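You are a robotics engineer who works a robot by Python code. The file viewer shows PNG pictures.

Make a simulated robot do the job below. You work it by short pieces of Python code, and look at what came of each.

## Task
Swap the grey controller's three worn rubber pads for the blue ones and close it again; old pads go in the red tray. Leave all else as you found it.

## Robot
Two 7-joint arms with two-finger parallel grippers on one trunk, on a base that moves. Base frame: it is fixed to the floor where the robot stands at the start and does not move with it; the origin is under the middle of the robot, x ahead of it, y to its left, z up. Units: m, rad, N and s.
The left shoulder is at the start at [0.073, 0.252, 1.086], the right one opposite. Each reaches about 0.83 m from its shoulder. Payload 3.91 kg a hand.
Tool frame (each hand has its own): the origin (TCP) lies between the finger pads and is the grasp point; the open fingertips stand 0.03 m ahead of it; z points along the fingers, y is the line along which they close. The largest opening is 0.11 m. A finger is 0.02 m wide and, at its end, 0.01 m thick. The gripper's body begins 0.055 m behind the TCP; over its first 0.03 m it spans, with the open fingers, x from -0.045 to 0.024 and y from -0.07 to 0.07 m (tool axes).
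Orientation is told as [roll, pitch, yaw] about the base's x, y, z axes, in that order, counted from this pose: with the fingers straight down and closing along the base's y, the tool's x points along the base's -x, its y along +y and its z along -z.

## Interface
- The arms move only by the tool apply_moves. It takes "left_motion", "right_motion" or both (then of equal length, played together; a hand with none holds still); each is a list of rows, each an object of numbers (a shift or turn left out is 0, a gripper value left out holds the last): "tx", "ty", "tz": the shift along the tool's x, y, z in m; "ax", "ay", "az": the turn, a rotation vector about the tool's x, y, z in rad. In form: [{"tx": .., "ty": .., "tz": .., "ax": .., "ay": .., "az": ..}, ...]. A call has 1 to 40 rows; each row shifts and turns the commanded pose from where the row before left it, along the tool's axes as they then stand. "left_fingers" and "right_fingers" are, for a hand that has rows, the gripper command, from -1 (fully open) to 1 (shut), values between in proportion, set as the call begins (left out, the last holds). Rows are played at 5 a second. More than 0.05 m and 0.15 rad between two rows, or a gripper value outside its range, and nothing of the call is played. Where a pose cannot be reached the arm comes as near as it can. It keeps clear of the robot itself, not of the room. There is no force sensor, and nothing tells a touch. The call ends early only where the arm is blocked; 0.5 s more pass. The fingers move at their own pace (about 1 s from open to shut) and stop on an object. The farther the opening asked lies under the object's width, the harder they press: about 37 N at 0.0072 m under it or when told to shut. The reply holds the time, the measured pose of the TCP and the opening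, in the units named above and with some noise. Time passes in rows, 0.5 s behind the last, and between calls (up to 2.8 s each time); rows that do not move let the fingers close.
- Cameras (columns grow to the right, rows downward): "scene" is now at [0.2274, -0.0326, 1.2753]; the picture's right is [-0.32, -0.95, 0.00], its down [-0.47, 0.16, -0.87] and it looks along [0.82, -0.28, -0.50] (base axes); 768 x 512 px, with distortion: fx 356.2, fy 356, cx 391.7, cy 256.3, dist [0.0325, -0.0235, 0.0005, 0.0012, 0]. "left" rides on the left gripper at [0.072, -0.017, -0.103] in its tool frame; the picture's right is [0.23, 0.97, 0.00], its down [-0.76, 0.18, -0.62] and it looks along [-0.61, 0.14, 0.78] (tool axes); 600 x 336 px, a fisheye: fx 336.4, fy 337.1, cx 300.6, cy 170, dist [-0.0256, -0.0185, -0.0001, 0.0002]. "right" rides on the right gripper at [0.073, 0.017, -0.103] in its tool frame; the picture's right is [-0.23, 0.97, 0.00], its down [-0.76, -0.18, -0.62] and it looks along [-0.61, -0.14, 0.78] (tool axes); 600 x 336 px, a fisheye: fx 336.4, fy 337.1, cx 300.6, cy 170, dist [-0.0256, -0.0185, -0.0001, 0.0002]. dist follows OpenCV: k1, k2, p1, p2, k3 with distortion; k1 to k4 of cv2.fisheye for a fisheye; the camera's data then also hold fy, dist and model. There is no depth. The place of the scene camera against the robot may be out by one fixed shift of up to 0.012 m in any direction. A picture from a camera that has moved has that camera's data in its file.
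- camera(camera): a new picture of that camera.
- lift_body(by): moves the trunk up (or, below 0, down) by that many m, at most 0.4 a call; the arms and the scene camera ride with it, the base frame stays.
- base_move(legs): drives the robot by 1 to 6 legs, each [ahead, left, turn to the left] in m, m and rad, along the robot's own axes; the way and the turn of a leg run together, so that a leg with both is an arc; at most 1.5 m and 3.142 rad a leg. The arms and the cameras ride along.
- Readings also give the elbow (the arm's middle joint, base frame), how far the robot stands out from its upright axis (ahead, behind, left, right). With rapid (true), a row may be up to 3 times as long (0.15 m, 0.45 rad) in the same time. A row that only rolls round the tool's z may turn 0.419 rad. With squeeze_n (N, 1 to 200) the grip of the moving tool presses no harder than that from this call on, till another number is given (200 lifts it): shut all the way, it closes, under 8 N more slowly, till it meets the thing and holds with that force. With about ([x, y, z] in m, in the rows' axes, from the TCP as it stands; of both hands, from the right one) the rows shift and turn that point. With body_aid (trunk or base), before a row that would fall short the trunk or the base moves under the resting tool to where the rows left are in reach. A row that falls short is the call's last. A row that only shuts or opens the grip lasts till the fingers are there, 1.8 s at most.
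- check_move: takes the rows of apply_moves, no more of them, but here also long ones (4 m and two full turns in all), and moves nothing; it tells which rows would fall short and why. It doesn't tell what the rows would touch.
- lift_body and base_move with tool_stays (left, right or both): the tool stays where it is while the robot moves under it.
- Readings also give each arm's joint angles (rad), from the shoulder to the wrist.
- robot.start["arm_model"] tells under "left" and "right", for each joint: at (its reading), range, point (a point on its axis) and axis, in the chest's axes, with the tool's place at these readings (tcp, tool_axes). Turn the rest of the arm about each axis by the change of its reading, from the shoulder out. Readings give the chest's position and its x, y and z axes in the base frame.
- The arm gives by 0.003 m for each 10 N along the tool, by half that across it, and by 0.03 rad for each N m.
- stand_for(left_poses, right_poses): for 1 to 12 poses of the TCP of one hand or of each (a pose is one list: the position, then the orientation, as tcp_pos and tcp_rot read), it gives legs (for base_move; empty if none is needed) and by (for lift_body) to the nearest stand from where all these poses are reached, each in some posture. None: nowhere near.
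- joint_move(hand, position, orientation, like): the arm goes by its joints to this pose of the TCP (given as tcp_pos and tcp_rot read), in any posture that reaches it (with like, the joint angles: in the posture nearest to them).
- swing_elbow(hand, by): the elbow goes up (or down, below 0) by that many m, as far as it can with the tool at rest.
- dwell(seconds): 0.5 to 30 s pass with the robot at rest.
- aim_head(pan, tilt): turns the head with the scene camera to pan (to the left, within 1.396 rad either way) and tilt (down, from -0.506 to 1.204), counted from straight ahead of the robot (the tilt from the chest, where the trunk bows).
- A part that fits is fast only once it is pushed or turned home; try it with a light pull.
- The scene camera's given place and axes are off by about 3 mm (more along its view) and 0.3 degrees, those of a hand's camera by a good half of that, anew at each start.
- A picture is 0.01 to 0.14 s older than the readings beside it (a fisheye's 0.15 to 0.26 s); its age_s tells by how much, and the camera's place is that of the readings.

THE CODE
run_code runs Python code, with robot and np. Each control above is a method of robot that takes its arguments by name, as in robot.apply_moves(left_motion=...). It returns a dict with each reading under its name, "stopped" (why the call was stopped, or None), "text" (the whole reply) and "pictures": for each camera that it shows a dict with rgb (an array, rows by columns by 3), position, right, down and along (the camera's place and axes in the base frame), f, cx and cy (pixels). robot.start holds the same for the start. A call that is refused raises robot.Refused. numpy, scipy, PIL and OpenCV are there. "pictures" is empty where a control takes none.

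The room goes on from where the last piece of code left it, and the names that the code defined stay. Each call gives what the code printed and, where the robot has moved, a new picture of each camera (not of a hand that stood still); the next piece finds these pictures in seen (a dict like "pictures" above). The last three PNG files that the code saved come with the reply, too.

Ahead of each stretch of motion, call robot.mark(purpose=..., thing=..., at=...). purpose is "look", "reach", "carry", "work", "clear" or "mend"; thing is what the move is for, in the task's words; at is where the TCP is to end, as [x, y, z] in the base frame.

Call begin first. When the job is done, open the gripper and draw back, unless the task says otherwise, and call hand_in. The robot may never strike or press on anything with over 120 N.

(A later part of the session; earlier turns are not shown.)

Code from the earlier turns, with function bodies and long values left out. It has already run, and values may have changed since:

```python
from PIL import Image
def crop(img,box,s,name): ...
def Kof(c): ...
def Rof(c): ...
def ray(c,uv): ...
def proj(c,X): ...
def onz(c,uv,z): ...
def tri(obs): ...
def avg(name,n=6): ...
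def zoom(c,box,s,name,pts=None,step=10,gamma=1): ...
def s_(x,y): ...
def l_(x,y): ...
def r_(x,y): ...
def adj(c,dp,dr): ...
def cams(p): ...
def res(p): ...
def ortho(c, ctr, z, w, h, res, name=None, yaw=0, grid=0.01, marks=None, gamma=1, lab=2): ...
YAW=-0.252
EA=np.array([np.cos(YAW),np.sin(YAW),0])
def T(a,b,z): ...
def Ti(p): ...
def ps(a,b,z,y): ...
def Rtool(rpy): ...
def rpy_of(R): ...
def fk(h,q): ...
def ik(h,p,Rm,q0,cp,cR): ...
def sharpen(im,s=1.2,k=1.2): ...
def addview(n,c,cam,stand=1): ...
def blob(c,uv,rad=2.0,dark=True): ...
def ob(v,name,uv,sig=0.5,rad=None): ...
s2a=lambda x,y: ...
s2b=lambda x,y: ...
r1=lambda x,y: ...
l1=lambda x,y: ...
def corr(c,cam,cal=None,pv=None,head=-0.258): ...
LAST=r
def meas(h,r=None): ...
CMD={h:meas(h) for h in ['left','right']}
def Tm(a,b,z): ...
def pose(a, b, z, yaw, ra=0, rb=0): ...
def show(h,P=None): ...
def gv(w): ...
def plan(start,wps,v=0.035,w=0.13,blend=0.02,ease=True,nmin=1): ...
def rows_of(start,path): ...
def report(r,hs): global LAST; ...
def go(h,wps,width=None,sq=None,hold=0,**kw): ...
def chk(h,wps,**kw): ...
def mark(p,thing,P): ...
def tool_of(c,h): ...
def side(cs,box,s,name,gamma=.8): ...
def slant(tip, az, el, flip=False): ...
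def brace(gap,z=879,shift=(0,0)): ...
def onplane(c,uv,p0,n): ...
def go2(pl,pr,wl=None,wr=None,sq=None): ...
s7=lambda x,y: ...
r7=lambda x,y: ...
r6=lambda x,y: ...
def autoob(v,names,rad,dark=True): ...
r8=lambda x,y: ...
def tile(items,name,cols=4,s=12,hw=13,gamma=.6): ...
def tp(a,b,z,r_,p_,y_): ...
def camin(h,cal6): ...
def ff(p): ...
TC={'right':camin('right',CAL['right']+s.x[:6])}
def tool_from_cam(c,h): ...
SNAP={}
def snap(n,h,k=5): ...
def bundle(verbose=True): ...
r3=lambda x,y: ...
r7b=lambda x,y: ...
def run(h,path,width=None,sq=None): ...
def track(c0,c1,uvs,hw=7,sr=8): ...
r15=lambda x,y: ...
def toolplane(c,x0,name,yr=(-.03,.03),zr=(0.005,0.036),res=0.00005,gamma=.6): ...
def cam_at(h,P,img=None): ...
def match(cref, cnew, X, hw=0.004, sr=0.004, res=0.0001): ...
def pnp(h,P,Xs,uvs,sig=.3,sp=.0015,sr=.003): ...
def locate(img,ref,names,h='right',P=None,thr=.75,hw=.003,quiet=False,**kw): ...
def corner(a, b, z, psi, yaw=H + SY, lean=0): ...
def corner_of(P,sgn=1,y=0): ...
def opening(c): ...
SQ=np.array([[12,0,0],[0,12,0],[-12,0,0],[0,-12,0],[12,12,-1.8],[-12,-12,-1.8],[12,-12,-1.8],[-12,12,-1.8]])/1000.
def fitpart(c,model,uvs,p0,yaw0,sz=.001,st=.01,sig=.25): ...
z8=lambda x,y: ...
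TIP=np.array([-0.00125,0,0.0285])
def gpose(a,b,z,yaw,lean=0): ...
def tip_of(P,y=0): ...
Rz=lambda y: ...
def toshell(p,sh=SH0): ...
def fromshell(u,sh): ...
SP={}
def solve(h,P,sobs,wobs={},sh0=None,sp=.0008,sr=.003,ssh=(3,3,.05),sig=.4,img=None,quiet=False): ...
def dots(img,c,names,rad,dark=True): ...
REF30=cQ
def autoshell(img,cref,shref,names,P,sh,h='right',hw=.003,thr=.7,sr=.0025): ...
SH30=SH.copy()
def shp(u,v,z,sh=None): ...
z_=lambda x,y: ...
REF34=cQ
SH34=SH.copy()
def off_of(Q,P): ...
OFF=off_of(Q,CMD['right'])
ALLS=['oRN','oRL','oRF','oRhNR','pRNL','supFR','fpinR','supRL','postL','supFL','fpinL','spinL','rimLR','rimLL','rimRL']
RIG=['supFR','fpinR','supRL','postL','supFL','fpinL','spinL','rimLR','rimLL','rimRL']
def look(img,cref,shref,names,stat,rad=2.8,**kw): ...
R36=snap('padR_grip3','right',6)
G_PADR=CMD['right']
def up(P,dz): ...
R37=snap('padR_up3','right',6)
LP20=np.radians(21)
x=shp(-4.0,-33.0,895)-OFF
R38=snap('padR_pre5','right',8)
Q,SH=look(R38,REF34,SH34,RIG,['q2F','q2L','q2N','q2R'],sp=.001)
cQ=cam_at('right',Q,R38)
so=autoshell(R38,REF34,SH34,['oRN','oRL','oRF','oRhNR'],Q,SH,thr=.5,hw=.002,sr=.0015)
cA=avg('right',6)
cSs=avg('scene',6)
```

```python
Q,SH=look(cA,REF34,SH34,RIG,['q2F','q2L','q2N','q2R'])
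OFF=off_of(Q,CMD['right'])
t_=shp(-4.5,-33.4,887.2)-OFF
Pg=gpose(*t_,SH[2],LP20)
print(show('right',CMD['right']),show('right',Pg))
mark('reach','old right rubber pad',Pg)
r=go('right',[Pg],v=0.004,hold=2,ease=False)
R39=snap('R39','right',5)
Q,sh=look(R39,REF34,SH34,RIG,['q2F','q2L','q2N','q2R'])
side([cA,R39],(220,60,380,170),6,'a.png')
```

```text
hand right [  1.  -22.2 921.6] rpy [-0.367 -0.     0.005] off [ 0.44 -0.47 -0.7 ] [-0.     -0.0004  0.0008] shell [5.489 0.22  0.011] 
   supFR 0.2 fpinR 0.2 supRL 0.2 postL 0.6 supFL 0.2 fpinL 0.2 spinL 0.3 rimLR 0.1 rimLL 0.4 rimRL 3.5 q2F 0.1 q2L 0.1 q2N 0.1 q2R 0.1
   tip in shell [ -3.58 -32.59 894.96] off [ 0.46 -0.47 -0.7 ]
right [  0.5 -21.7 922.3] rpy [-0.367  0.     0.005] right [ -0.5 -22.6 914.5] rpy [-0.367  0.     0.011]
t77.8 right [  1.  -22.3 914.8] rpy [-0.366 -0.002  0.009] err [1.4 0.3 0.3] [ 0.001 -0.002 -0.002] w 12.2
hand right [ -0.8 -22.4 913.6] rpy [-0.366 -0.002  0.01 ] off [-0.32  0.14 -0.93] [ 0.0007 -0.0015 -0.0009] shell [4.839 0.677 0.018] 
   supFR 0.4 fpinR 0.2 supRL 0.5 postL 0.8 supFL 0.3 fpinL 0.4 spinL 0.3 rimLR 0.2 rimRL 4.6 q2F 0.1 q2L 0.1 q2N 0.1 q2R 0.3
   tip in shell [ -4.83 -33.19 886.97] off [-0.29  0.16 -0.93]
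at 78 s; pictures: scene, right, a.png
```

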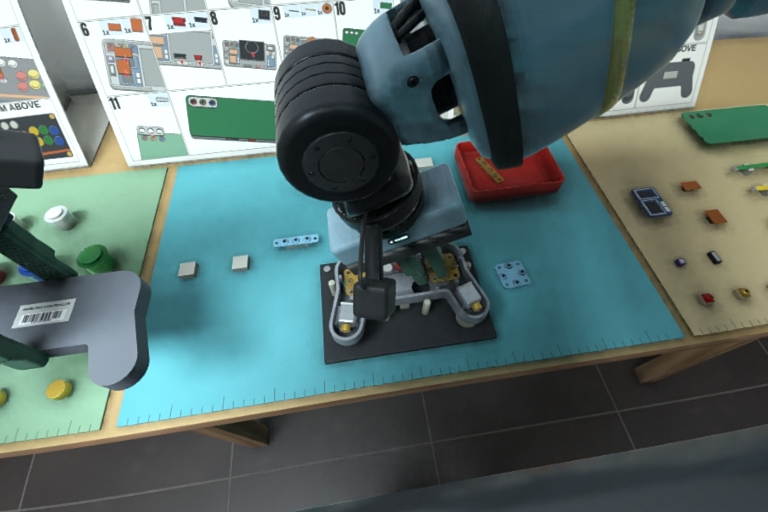

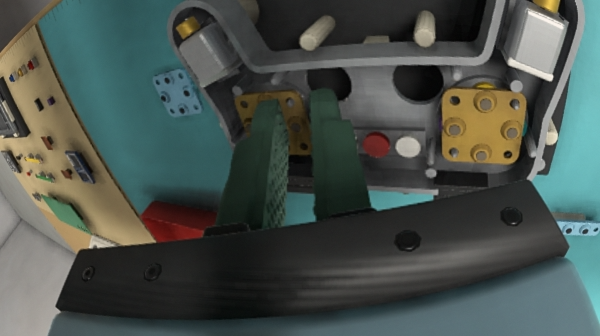

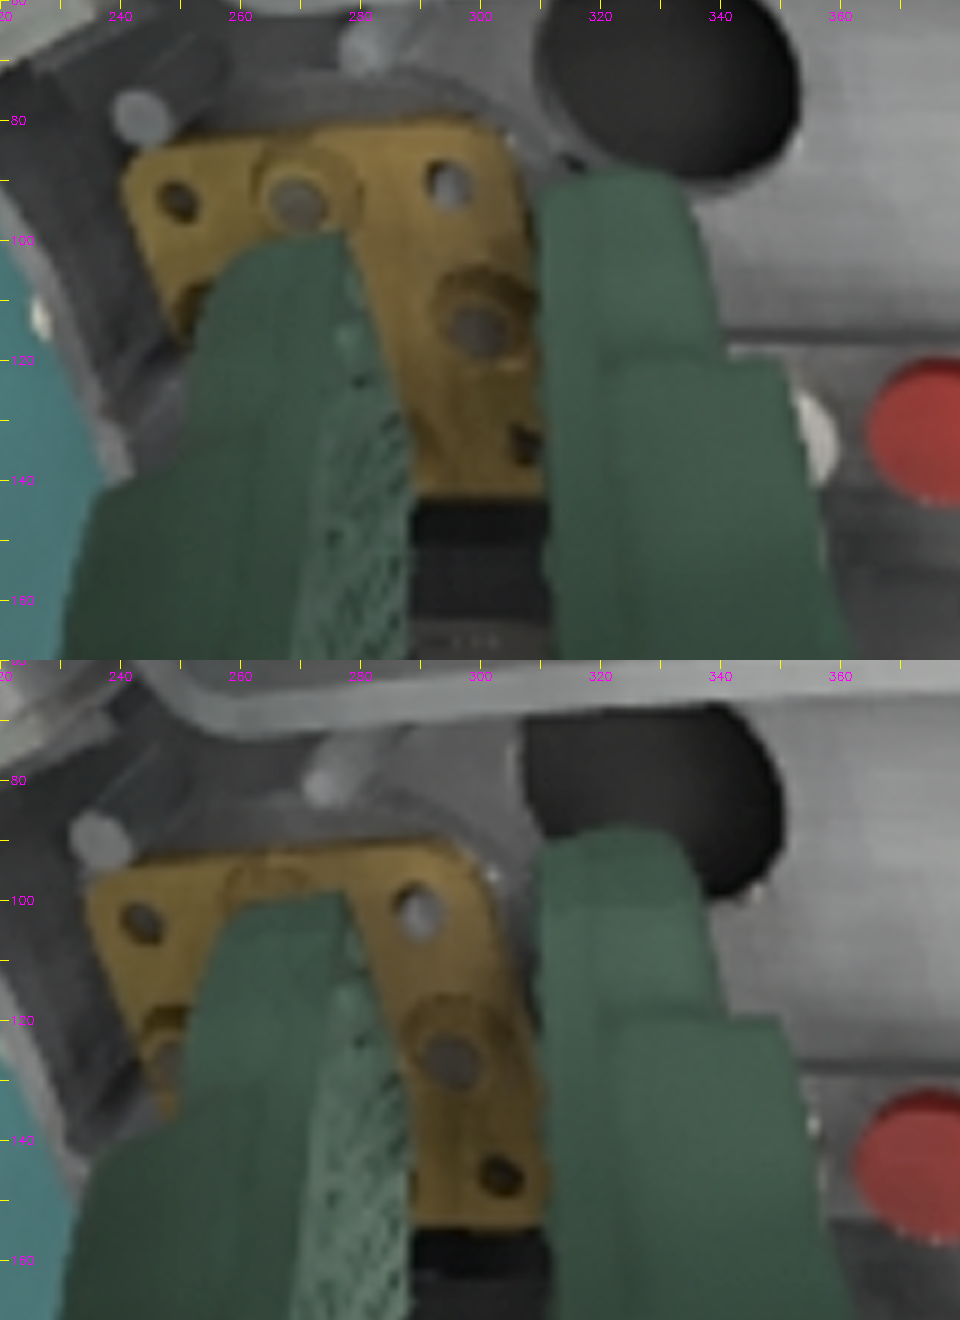

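```python
SH=sh
r=go('right',[],width=4.5,sq=4,hold=4)
R40=snap('R40','right',5)
Q,sh=look(R40,REF34,SH34,RIG,['q2F','q2L','q2N','q2R'])
print(robot.camera(camera='right').get('right_grip_width'))
side([R39,R40],(220,60,380,170),6,'a.png')
```

```text
t79.0 right [  0.9 -22.4 915. ] rpy [-0.366  0.     0.009] err [1.4 0.2 0.5] [ 0.001  0.    -0.002] w 9.5
hand right [ -0.6 -23.  913.3] rpy [-0.366  0.     0.011] off [-0.17 -0.42 -1.17] [ 0.0003  0.0002 -0.0003] shell [4.609 0.79  0.02 ] 
   supFR 0.3 fpinR 0.4 supRL 0.3 postL 0.5 supFL 0.4 fpinL 0.5 spinL 0.1 rimLR 0.4 rimRL 3.9 q2F 0.2 q2L 0.0 q2N 0.0 q2R 0.1
   tip in shell [ -4.57 -33.88 886.73] off [-0.17 -0.42 -1.17]
None
at 79 s; pictures: scene, a.png
```

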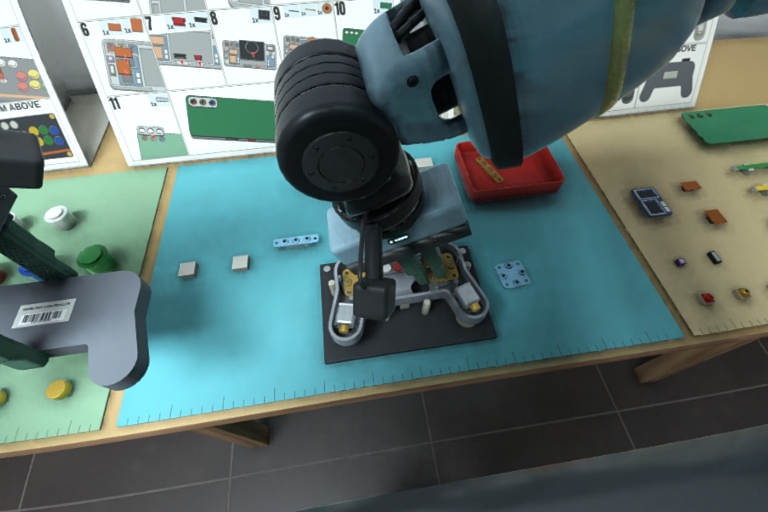

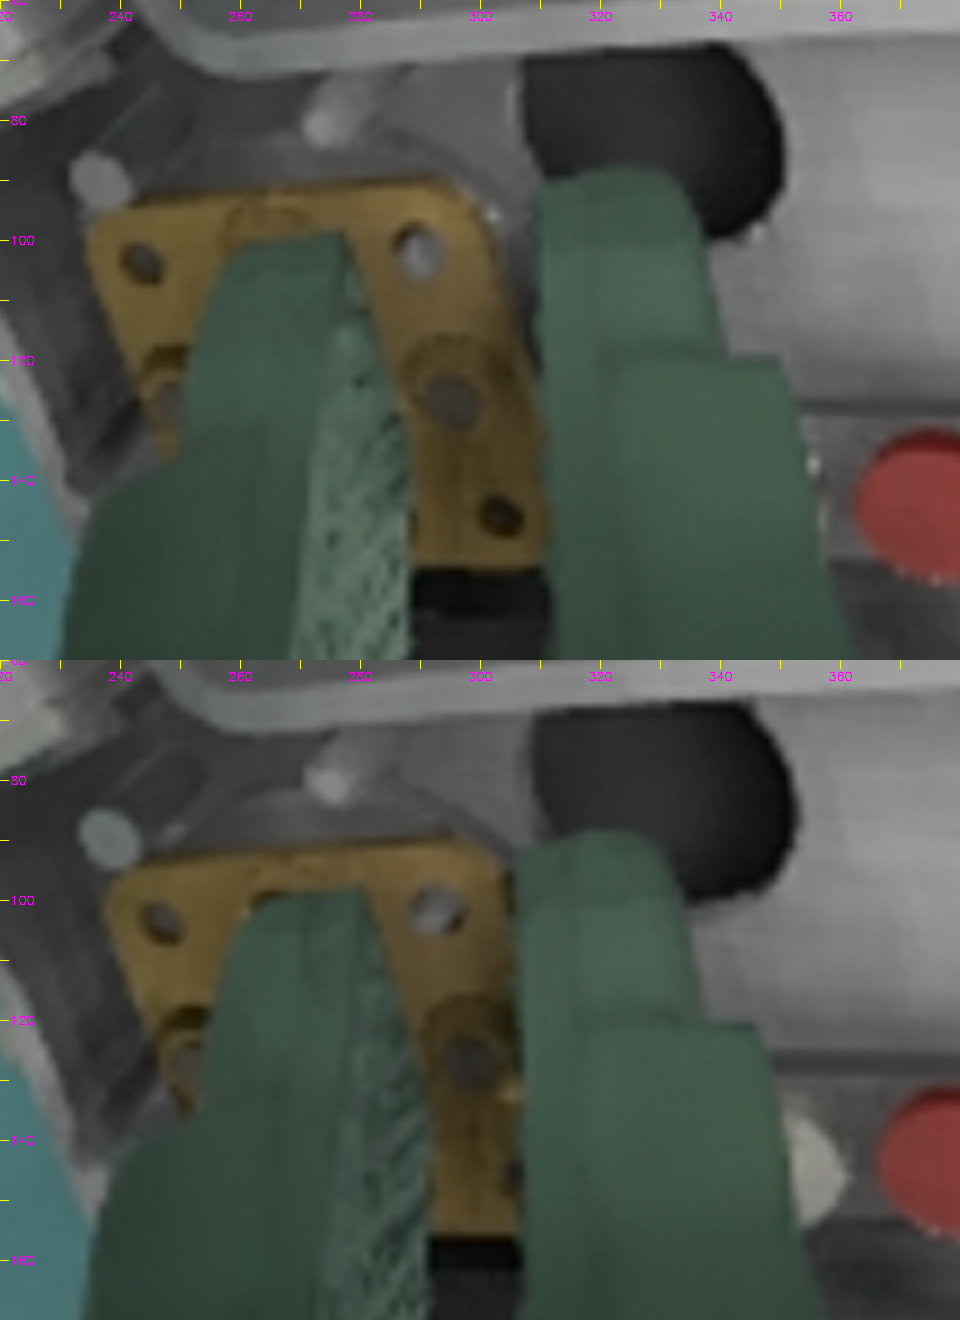

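```python
rr=robot.camera(camera='right');print(rr.keys());print(rr['text'][:600])
R41=snap('R41','right',6)
Q,sh=look(R41,REF34,SH34,RIG,['q2F','q2L','q2N','q2R'])
print(track(R40,R41,[(270,102),(320,92),(247,103),(293,102),(297,126)],hw=7))
side([R40,R41],(220,60,380,170),6,'a.png')
```

```text
dict_keys(['stopped', 'text', 'taken', 'pictures'])
taken
hand right [ -0.6 -23.  913.4] rpy [-0.366 -0.     0.011] off [-0.19 -0.39 -1.15] [ 0.0002 -0.0001 -0.0004] shell [4.591 0.813 0.02 ] 
   supFR 0.3 fpinR 0.5 supRL 0.3 postL 0.5 supFL 0.4 fpinL 0.5 spinL 0.1 rimLR 0.4 rimRL 3.5 q2F 0.2 q2L 0.0 q2N 0.0 q2R 0.1
   tip in shell [ -4.56 -33.88 886.74] off [-0.19 -0.39 -1.16]
[[-0.0047 -0.0097  0.9989]
 [ 0.0016  0.0079  0.9987]
 [-0.0059 -0.0027  0.9989]
 [ 0.0016 -0.0042  0.9989]
 [ 0.0069  0.0065  0.9955]]
at 79 s; pictures: a.png
```

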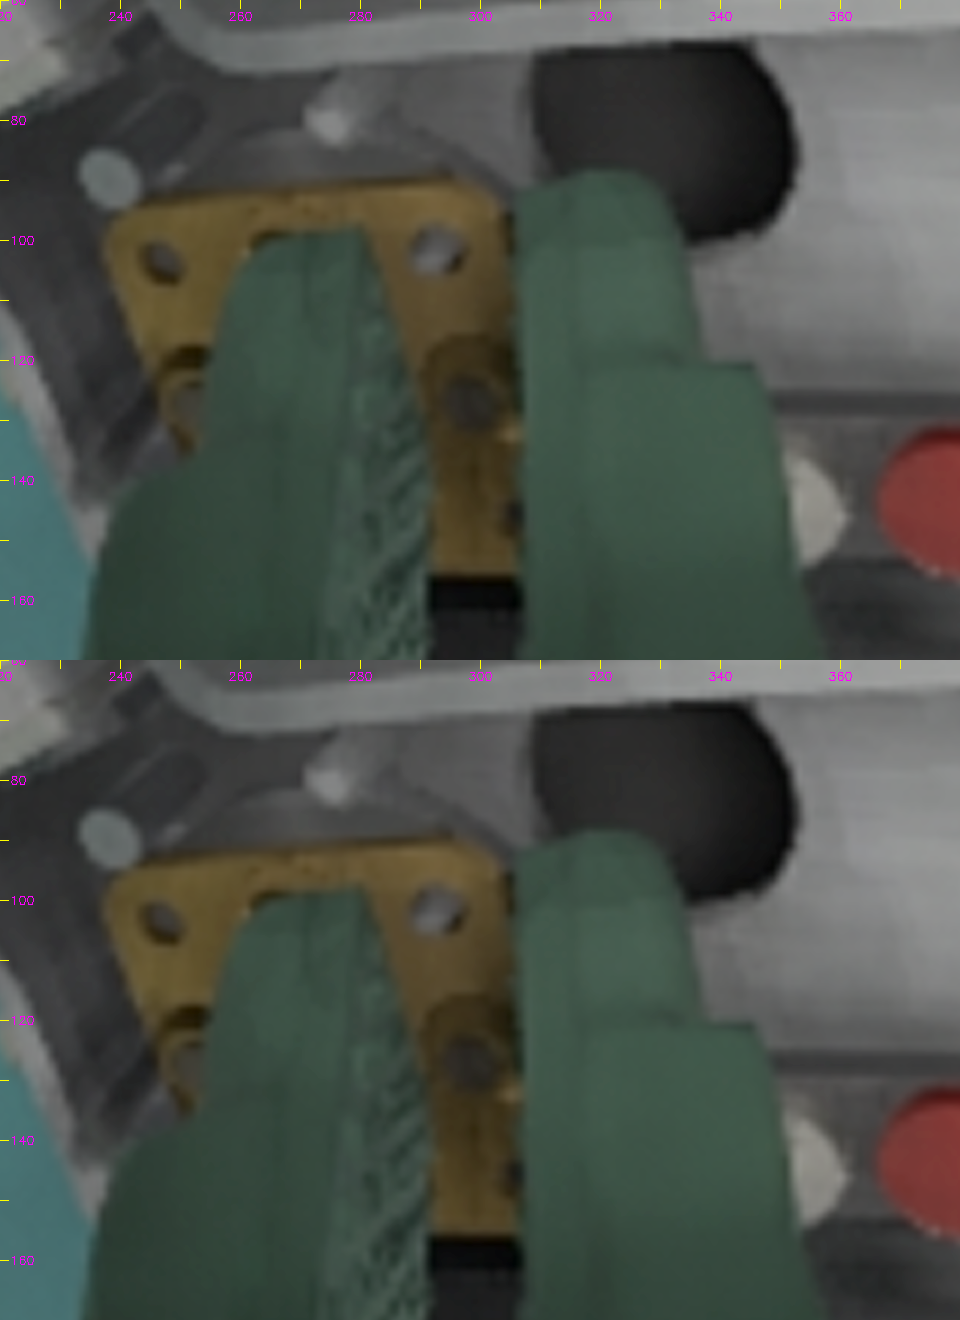

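```python
SH=sh
G_PINCH=CMD['right'];Q_PINCH=Q;SH_PINCH=SH.copy()
Pu=(CMD['right'][0]+0.0002*EA+np.array([0,0,.0065]),CMD['right'][1])
mark('carry','old right rubber pad',Pu)
r=go('right',[Pu],v=0.002,hold=2,ease=False)
R42=snap('R42','right',5)
Q,sh=look(R42,REF34,SH34,RIG,['q2F','q2L','q2N','q2R'])
print(track(R41,R42,[(270,102),(320,92),(247,103),(293,102),(297,126)],hw=7,sr=14))
side([R41,R42],(220,60,380,170),6,'a.png')
```

```text
t80.3 right [ -1.1 -23.5 920.4] rpy [-0.366  0.     0.009] err [-0.8 -1.  -0.6] [ 0.001  0.    -0.002] w 4.9
hand right [ -1.  -22.8 920.2] rpy [-0.365 -0.001  0.01 ] off [-0.78 -0.28 -0.8 ] [ 0.0011 -0.0005 -0.0013] shell [4.715 0.099 0.011] 
   supFR 0.2 fpinR 0.4 supRL 0.2 postL 0.2 supFL 0.2 fpinL 0.3 spinL 0.3 rimLR 0.1 rimLL 0.5 q2F 0.1 q2L 0.1 q2N 0.1 q2R 0.1
   tip in shell [ -4.75 -33.06 893.59] off [-0.78 -0.26 -0.81]
[[  9.452   -1.8904   0.8534]
 [ -3.9169   5.9996   0.8828]
 [  1.365   -5.4815   0.8665]
 [ -9.1736  -2.1787   0.4734]
 [-10.7137   2.5888   0.5582]]
at 80 s; pictures: scene, right, a.png
```

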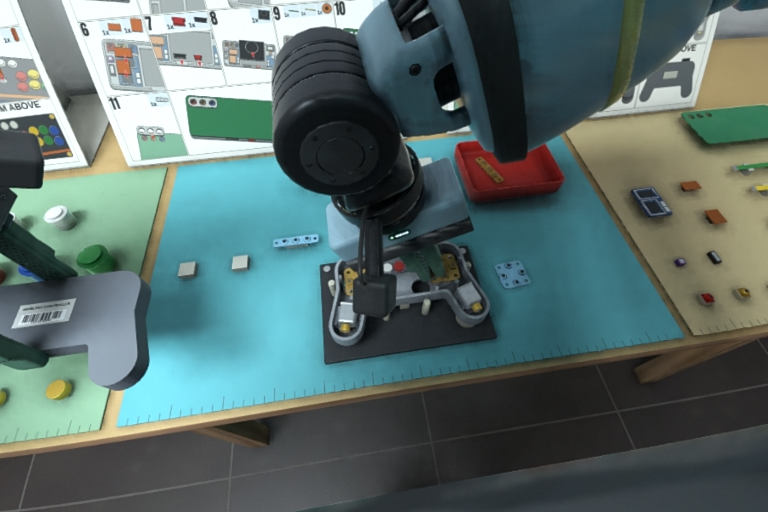

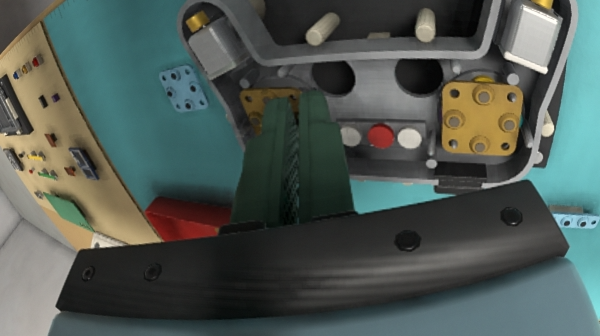

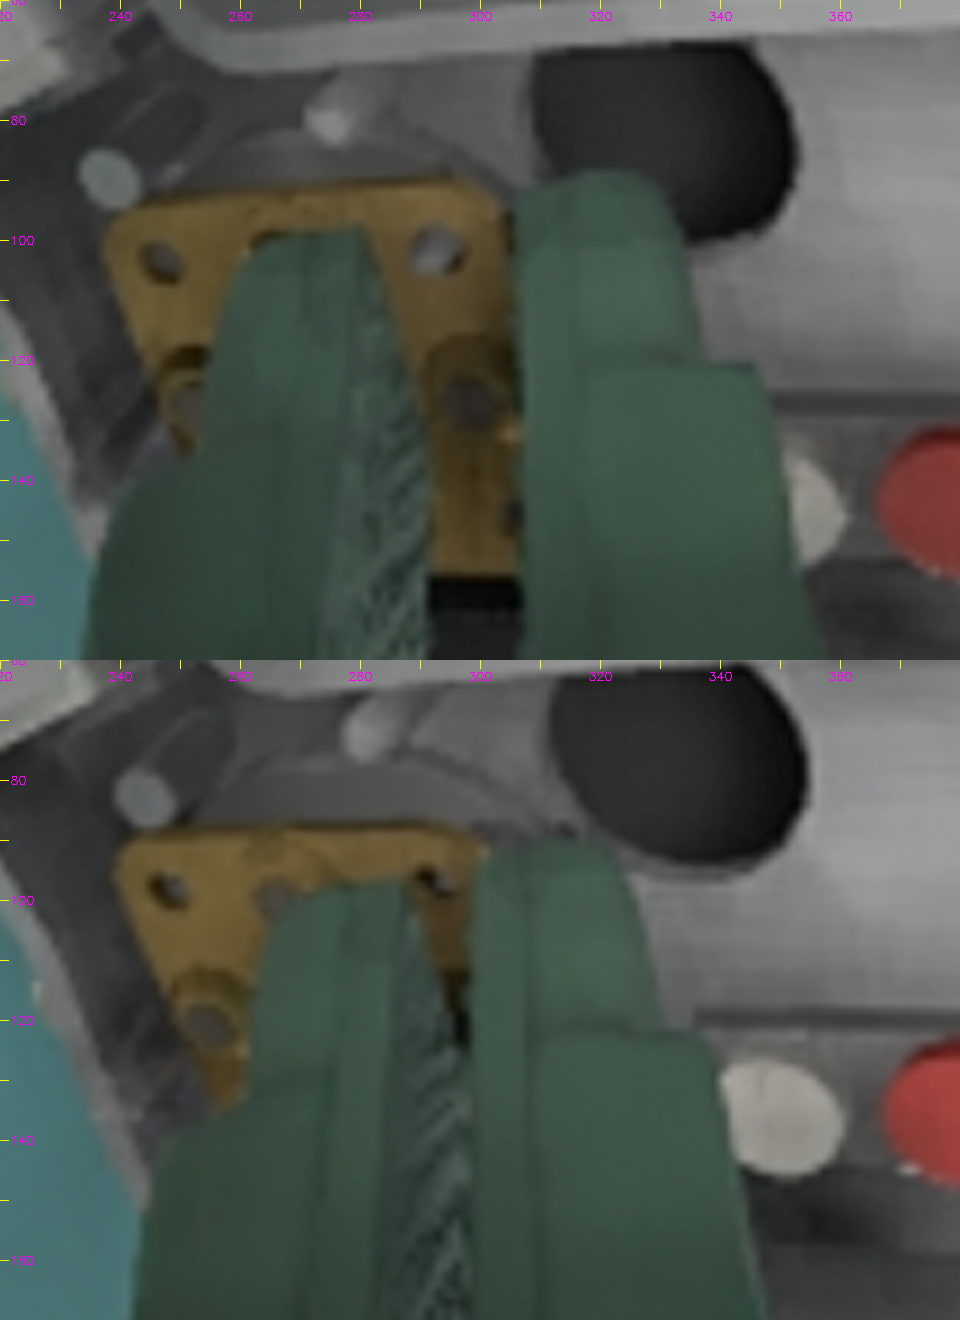

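```python
SH=sh
c=cam_at('right',Q,R42)
ortho(c,fromshell((0,-45.9,0),SH),0.8895,0.07,0.07,0.00007,'a.png',yaw=YAW+SH[2],grid=0.005,gamma=.7)
cS=avg('scene',8)
zoom(cS,(400,235,490,305),12,'b.png',gamma=.8)
zoom(R42,(225,70,315,145),12,'c.png',gamma=.6)
```

```text
at 80 s; pictures: a.png, b.png, c.png
```

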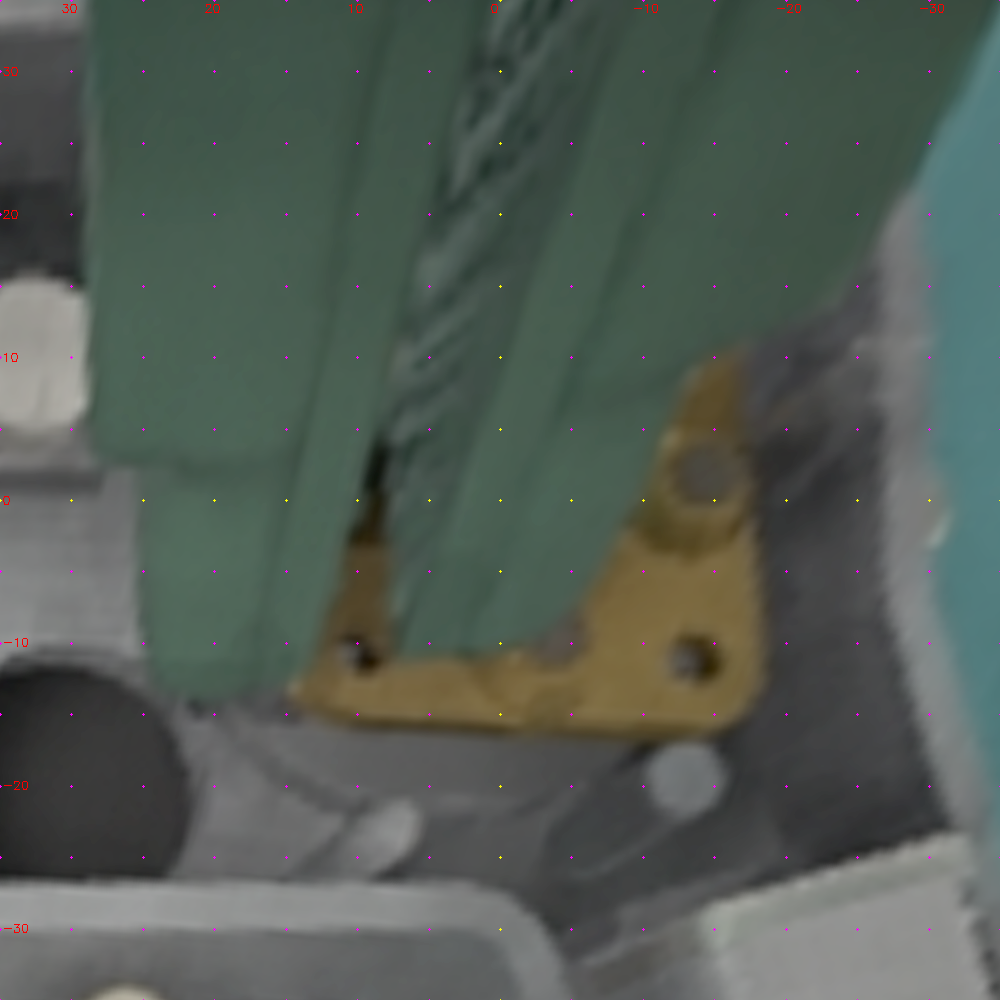

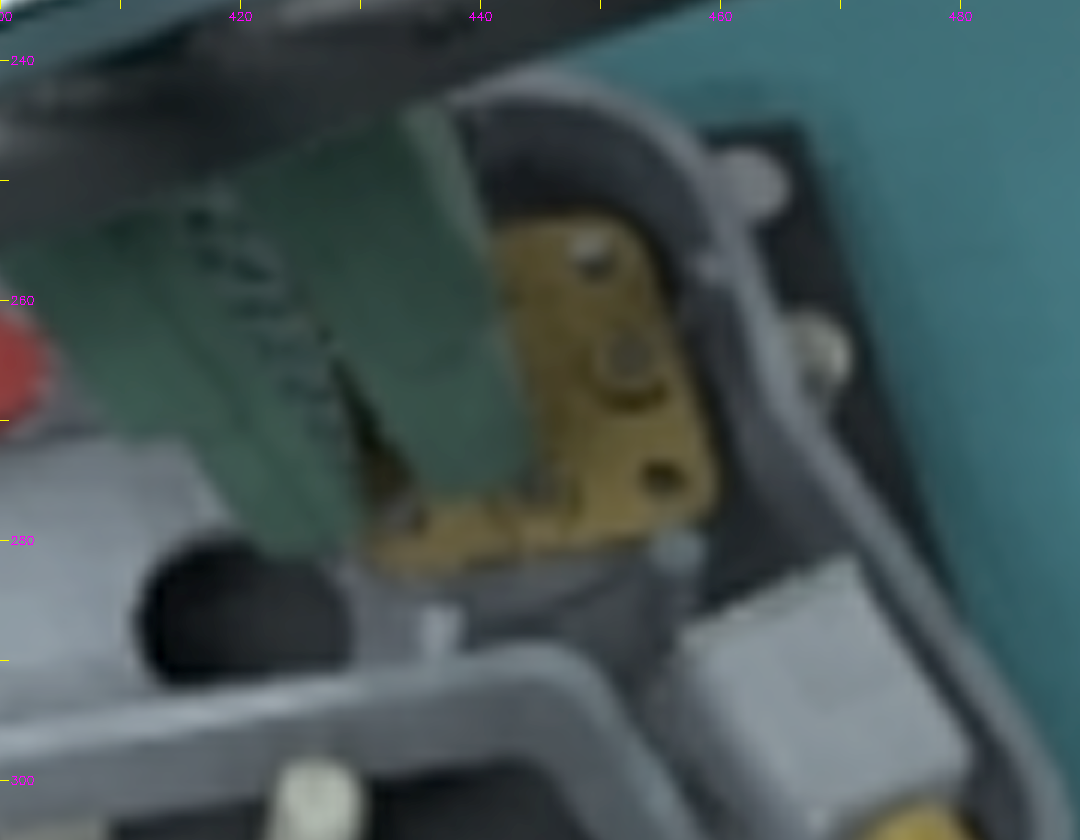

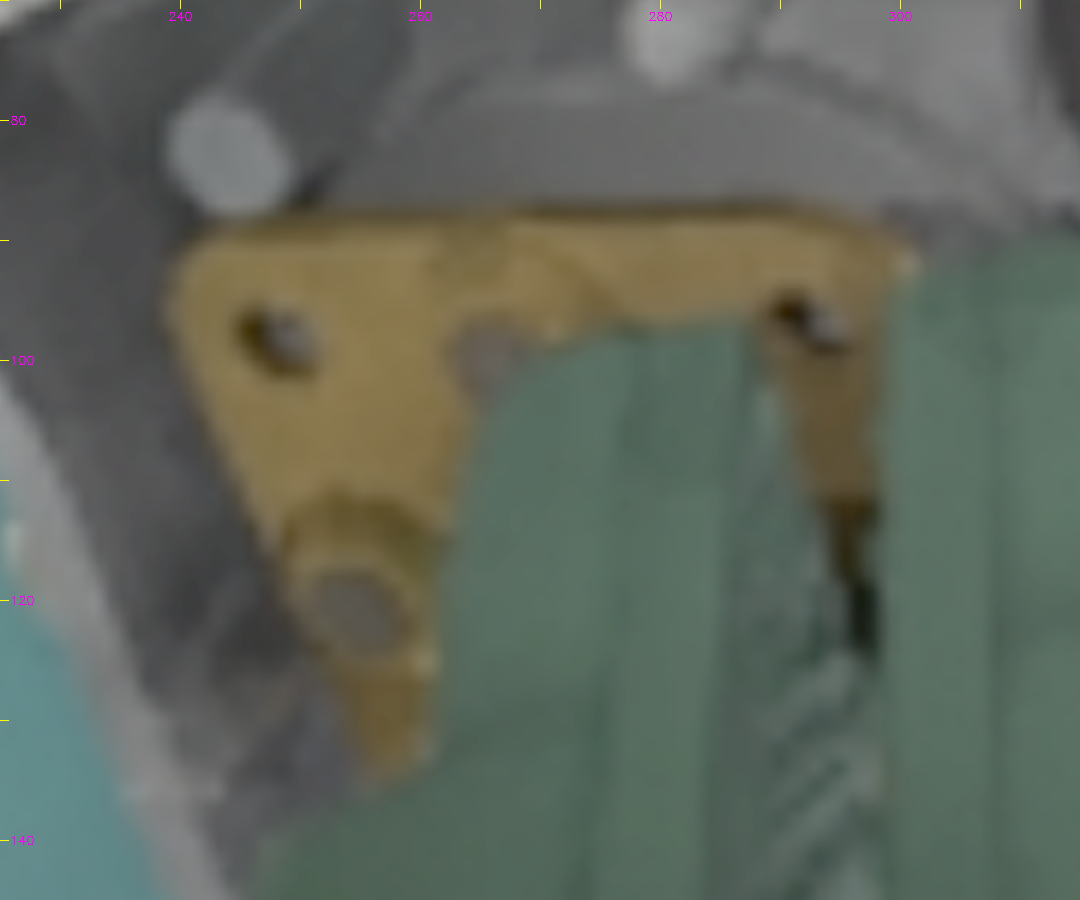

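```python
def padfit(c,names,uvs,side_=-1,sh=None,sz=.003,st=.15,sig=.3):
    sh=SH if sh is None else sh
    M={'F':(12,0,0),'L':(0,12,0),'N':(-12,0,0),'R':(0,-12,0),'hFL':(12,12,-1.6),'hNR':(-12,-12,-1.6),'hFR':(12,-12,-1.6),'hNL':(-12,12,-1.6)}
    model=np.array([M[n] for n in names])/1000
    p,y,tl,res=fitpart(c,model,uvs,fromshell((0,45.9*side_,891.1),sh),sh[2],sz=sz,st=st,sig=sig)
    print('pad in shell',toshell(p,sh).round(2),'yaw %.3f'%(y-sh[2]),'tilt about a,b',tl.round(3),'res',res.round(2))
    return p,y,tl
c=cam_at('right',Q,R42)
padfit(c,['hNR','R','N','hNL'],[(248.3,98.3),(254.6,120.8),(265.8,99.7),(292.3,96.7)])
Q41,sh41=look(R41,REF34,SH34,RIG,['q2F','q2L','q2N','q2R'])
padfit(cam_at('right',Q41,R41),['hNR','L','hNL','R'],[(247,103.3),(298,126.3),(293,101.8),(251.5,127)],sh=sh41)
QA,shA=solve('right',SNAP['R38']['cmd'],autoshell(cA,REF34,SH34,RIG,SNAP['R38']['cmd'],np.array([5.5,.2,.011])),dots(cA,cam_at('right',SNAP['R38']['cmd']),['q2F','q2L','q2N','q2R'],2.8))
padfit(cam_at('right',QA,cA),['hNR','L','hNL','N'],[(249.7,93.5),(300,114.4),(294.8,90.7),(269.5,93.5)],sh=shA)
```

```text
pad in shell [  0.15 -46.77 892.27] yaw 0.018 tilt about a,b [0.059 0.036] res [0.23 0.06 1.74 0.24]
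hand right [ -1.2 -20.9 918. ] rpy [-0.36   0.001  0.01 ] off [-0.9   1.64 -3.03] [ 0.0066  0.0013 -0.0015] shell [ 1.886  2.247 -0.03 ] 
   spinL 0.1 rimRL 0.1 q2F 1.4 q2L 8.4 q2N 0.3 q2R 0.9
   tip in shell [ -0.72 -33.23 891.3 ] off [-0.95  1.81 -3.1 ]
pad in shell [  6.98 -47.45 891.31] yaw 0.015 tilt about a,b [-0.041 -0.043] res [0.37 0.53 0.45 0.39]
Traceback (most recent call last):
  File "code78", line 13, in <module>
    QA,shA=solve('right',SNAP['R38']['cmd'],autoshell(cA,REF34,SH34,RIG,SNAP['R38']['cmd'],np.array([5.5,.2,.011])),dots(cA,cam_at('right',SNAP['R38']['cmd']),['q2F','q2L','q2N','q2R'],2.8))
                         ~~~~^^^^^^^
KeyError: 'R38'
at 80 s; pictures: none, as the robot has not moved
```

```python
Q42,SH42=Q,SH.copy()
c42=cam_at('right',Q42,R42);c41=cam_at('right',Q_PINCH,R41)
print({k:(v['cmd'] is not None and show('h',v['cmd'])) for k,v in SNAP.items()})
ims=[]
for c_,s_ in [(REF30,SH30),(REF34,SH34),(c42,SH42)]:
    ims.append(ortho(c_,fromshell((0,-20,0),s_),0.880,0.07,0.08,0.00012,None,yaw=YAW+s_[2],grid=0.005,gamma=.7))
Image.fromarray(np.hstack(ims)).save('a.png')
toolplane(dict(rgb=R41['rgb']),0.0085,'b.png',yr=(-.024,.024),zr=(0.005,0.036)) if False else None
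t=TC['right'];toolplane(R41,0.0087,'b.png',yr=(-.024,.024),zr=(0.0,0.034))
```

```text
{'pcb_open': 'h [ 25.    0.7 924.3] rpy [ 0.    0.   -0.03]', 'pcb_grip': 'h [ 25.    0.7 924.3] rpy [ 0.    0.   -0.03]', 'pcb_up4': 'h [ 25.    0.7 928.3] rpy [ 0.    0.   -0.03]', 'pcb_over_rest': 'h [218.   54.3 922. ] rpy [ 0.    0.   -0.03]', 'pcb_on_rest': 'h [218.   54.3 915.6] rpy [ 0.    0.   -0.03]', 'pcb_released': 'h [218.   54.3 915.6] rpy [ 0.    0.   -0.03]', 'over_padR': 'h [  4. -45. 945.] rpy [0.    0.    1.549]', 'padR_pre': 'h [  3.2 -42.2 929.5] rpy [0.    0.    1.549]', 'padR_low': 'h [  3.1 -42.5 919. ] rpy [0.    0.    1.549]', 'padR_pre2': 'h [  1.6 -37.1 932.5] rpy [-0.035  0.523  1.531]', 'padR_low2': 'h [  1.7 -36.2 917.5] rpy [-0.035  0.523  1.531]', 'padR_low3': 'h [  1.8 -36.7 916.2] rpy [-0.035  0.523  1.531]', 'padR_grip': 'h [  1.8 -36.7 916.2] rpy [-0.035  0.523  1.531]', 'padR_up': 'h [  2.1 -36.7 931.5] rpy [-0.035  0.523  1.531]', 'padR_pre3': 'h [  2.2 -35.1 926.9] rpy [-0.055  0.61   1.517]', 'padR_low4': 'h [  3.2 -35.  914.9] rpy [-0.055  0.61   1.517]', 'padR_grip2': 'h [  2.8 -35.2 914.9] rpy [-0.055  0.61   1.517]', 'after_mishap': 'h [ -8.6 -35.2 934.9] rpy [-0.055  0.61   1.517]', 'strip_pre': 'h [ 12.1  -1.4 930. ] rpy [-0.192  0.     1.596]', 'strip_low': 'h [  9.5  -0.8 915. ] rpy [-0.192  0.     1.593]', 'strip_grip': 'h [ 10.2  -0.8 915.6] rpy [-0.192  0.     1.593]', 'strip_up': 'h [ 10.2  -0.8 920. ] rpy [-0.192  0.     1.593]', 'padR_pre4': 'h [  3.  -26.4 929.5] rpy [-0.262  0.     0.022]', 'padR_low5': 'h [ -0.6 -25.2 916. ] rpy [-0.262  0.     0.006]', 'padR_grip3': 'h [ -0.6 -25.2 916. ] rpy [-0.262  0.     0.006]', 'padR_up3': 'h [ -0.6 -25.2 923. ] rpy [-0.262  0.     0.006]', 'padR_pre5': 'h [  0.5 -21.7 922.3] rpy [-0.367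  0.     0.005]', 'R39': 'h [ -0.5 -22.6 914.5] rpy [-0.367  0.     0.011]', 'R40': 'h [ -0.5 -22.6 914.5] rpy [-0.367  0.     0.011]', 'R41': 'h [ -0.5 -22.6 914.5] rpy [-0.367  0.     0.011]', 'R42': 'h [ -0.3 -22.6 921. ] rpy [-0.367  0.     0.011]'}
at 80 s; pictures: a.png, b.png
```

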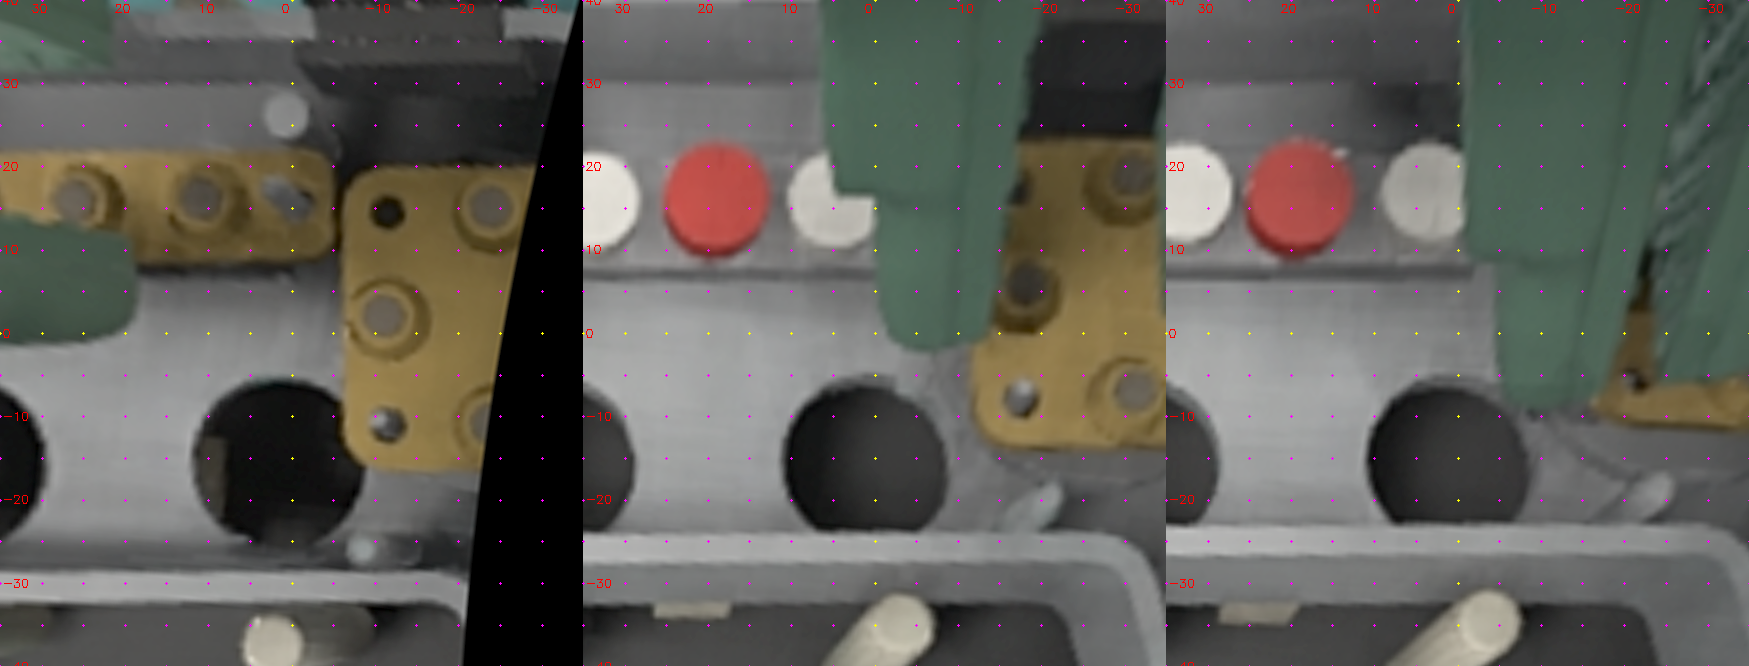

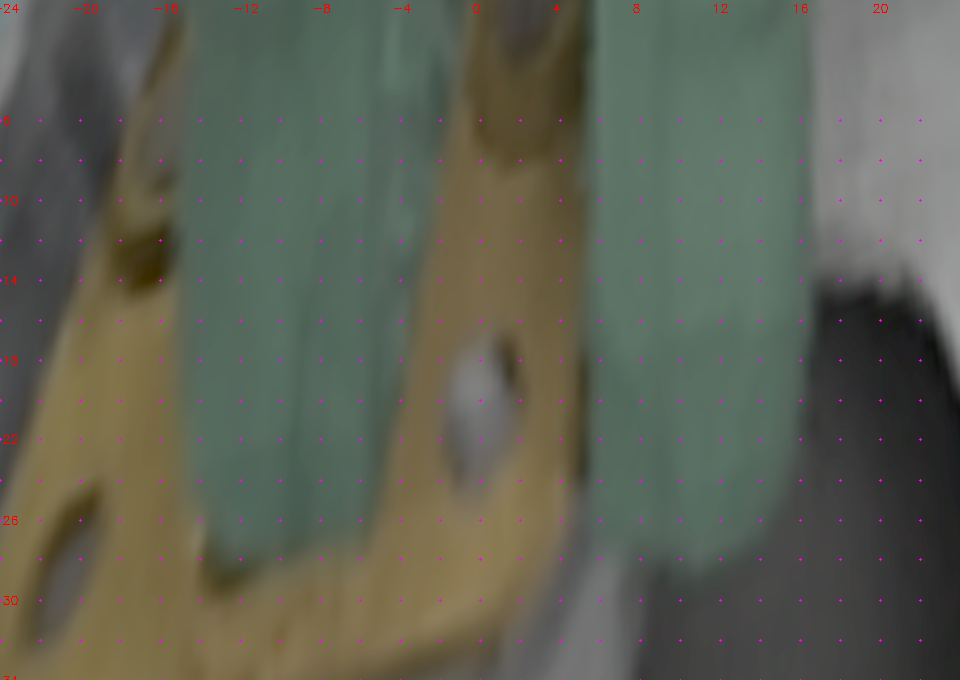

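```python
D_=np.pi/180
def fpose(u,v,z,th,w,side_=-1,zc=27.3,sh=None,off=(0,0,0),yaw=0):
    # pose in which the lower (inner) finger's face, at tool depth zc, is at shell (u,v,z); th = lean toward the shell's middle
    sh=SH if sh is None else sh
    R=gpose(0,0,0,sh[2]+yaw,-side_*th)[1]
    X=Tm(*(shp(u,v,z,sh)-np.array(off)))
    return X-R@np.array([-0.0013,-side_*(w/2+.5)/1000,zc/1000]),R
def fing(P,w,side_=-1,zc=27.3,sh=None,low=True):
    sh=SH if sh is None else sh
    return toshell(P[0]+P[1]@np.array([-0.0013,-side_*(1 if low else -1)*(w/2+.5)/1000,zc/1000]),sh).round(2)
print(fing(Q42,4.9),fing(Q_PINCH,9.5,sh=SH_PINCH),fing(Q_PINCH,9.5,sh=SH_PINCH,low=False))
P1=fpose(-5,-28.3,891.5,35*D_,18)
P2=fpose(-5,-33.5,893,45*D_,18)
P3=fpose(-5,-42,909,45*D_,4)
P4=up(P3,40)
Pt=gpose(170,-175,882,0,40*D_)
for P in (P1,P2,P3,Pt): print(show('right',P))
chk('right',[P1,P2,P3,P4,up(Pt,50),Pt])
print(LAST['text'])
```

```text
[ -4.7  -29.88 893.66] [ -4.46 -28.55 885.98] [ -4.56 -38.35 889.75]
right [ -1.4 -20.4 919.3] rpy [-0.611  0.     0.011]
right [ -1.4 -20.9 919. ] rpy [-0.785  0.     0.011]
right [ -1.3 -24.4 930.1] rpy [-0.785  0.     0.011]
right [ 168.8 -156.7  903.8] rpy [-0.698  0.     0.   ]
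every row is in reach
t: 80.3
left_tcp_pos: [0.6378, 0.0312, 0.9837]
left_tcp_rot: [-0.003, -0.001, 1.315]
left_grip_width: 0.0633
left_joint angles: [2.538, 1.089, -1.742, 2.327, -1.281, 1.593, -0.344]
left_elbow: [0.583, 0.3319, 1.161]
right_tcp_pos: [0.5831, -0.2895, 0.9204]
right_tcp_rot: [-0.366, 0.0, -0.243]
right_grip_width: 0.0049
right_joint angles: [2.506, 0.195, -1.939, 1.941, 1.869, -1.545, 1.597]
right_elbow: [0.5084, -0.4939, 1.2058]
right joints allow a turn about the tool's z of: [1.571, -4.538]
trunk travel left (down, up): [-0.35, 0.164]
robot x, y, heading: [0.2107, -0.1173, -0.258]
stands out: [0.466, 0.306, 0.599, 0.356]
chest position: [0.269, -0.1351, 1.0979]
chest axes: [[0.8317, -0.2208, -0.5094], [0.2566, 0.9665, 0.0], [0.4924, -0.1307, 0.8605]]
head pan, tilt: [-0.15, 0.998]
at 80 s; pictures: scene
```

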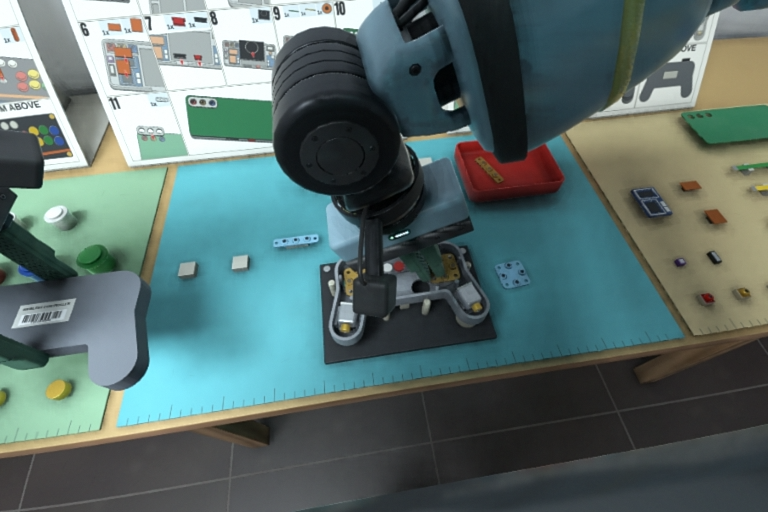

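```python
OFF=off_of(Q42,CMD['right'])
P1=fpose(-5.8,-28.0,891.3,35*D_,18,off=OFF)
mark('mend','old right rubber pad',P1)
r=go('right',[P1],width=18,sq=15,hold=2,w=0.07)
R43=snap('R43','right',6)
Q,sh=look(R43,REF34,SH34,RIG,['q2F','q2L','q2N','q2R'])
print(fing(Q,18,sh=sh),fing(Q,18,sh=sh,low=False))
c43=cam_at('right',Q,R43)
zoom(R43,(215,55,345,165),8,'a.png',gamma=.65)
ortho(c43,fromshell((0,-40,0),sh),0.891,0.07,0.06,0.00007,'b.png',yaw=YAW+sh[2],grid=0.005,gamma=.7)
```

```text
t81.8 right [ -0.6 -18.8 919.8] rpy [-0.612  0.001  0.011] err [ 0.7  1.1 -0.1] [-0.001  0.001  0.   ] w 17.9
hand right [ -1.4 -19.9 919.5] rpy [-0.61  -0.     0.011] off [ 0.02 -0.09 -0.41] [ 0.0012 -0.0002  0.0001] shell [4.497 0.67  0.009] 
   supFR 0.6 fpinR 0.3 supRL 0.4 postL 0.6 supFL 0.4 fpinL 0.5 spinL 1.3 q2F 0.3 q2L 0.3 q2N 0.2 q2R 0.1
   tip in shell [ -4.77 -36.86 896.15] off [ 0.03 -0.06 -0.43]
[ -4.73 -28.39 891.69] [ -4.71 -43.97 902.57]
at 82 s; pictures: scene, right, a.png, b.png
```

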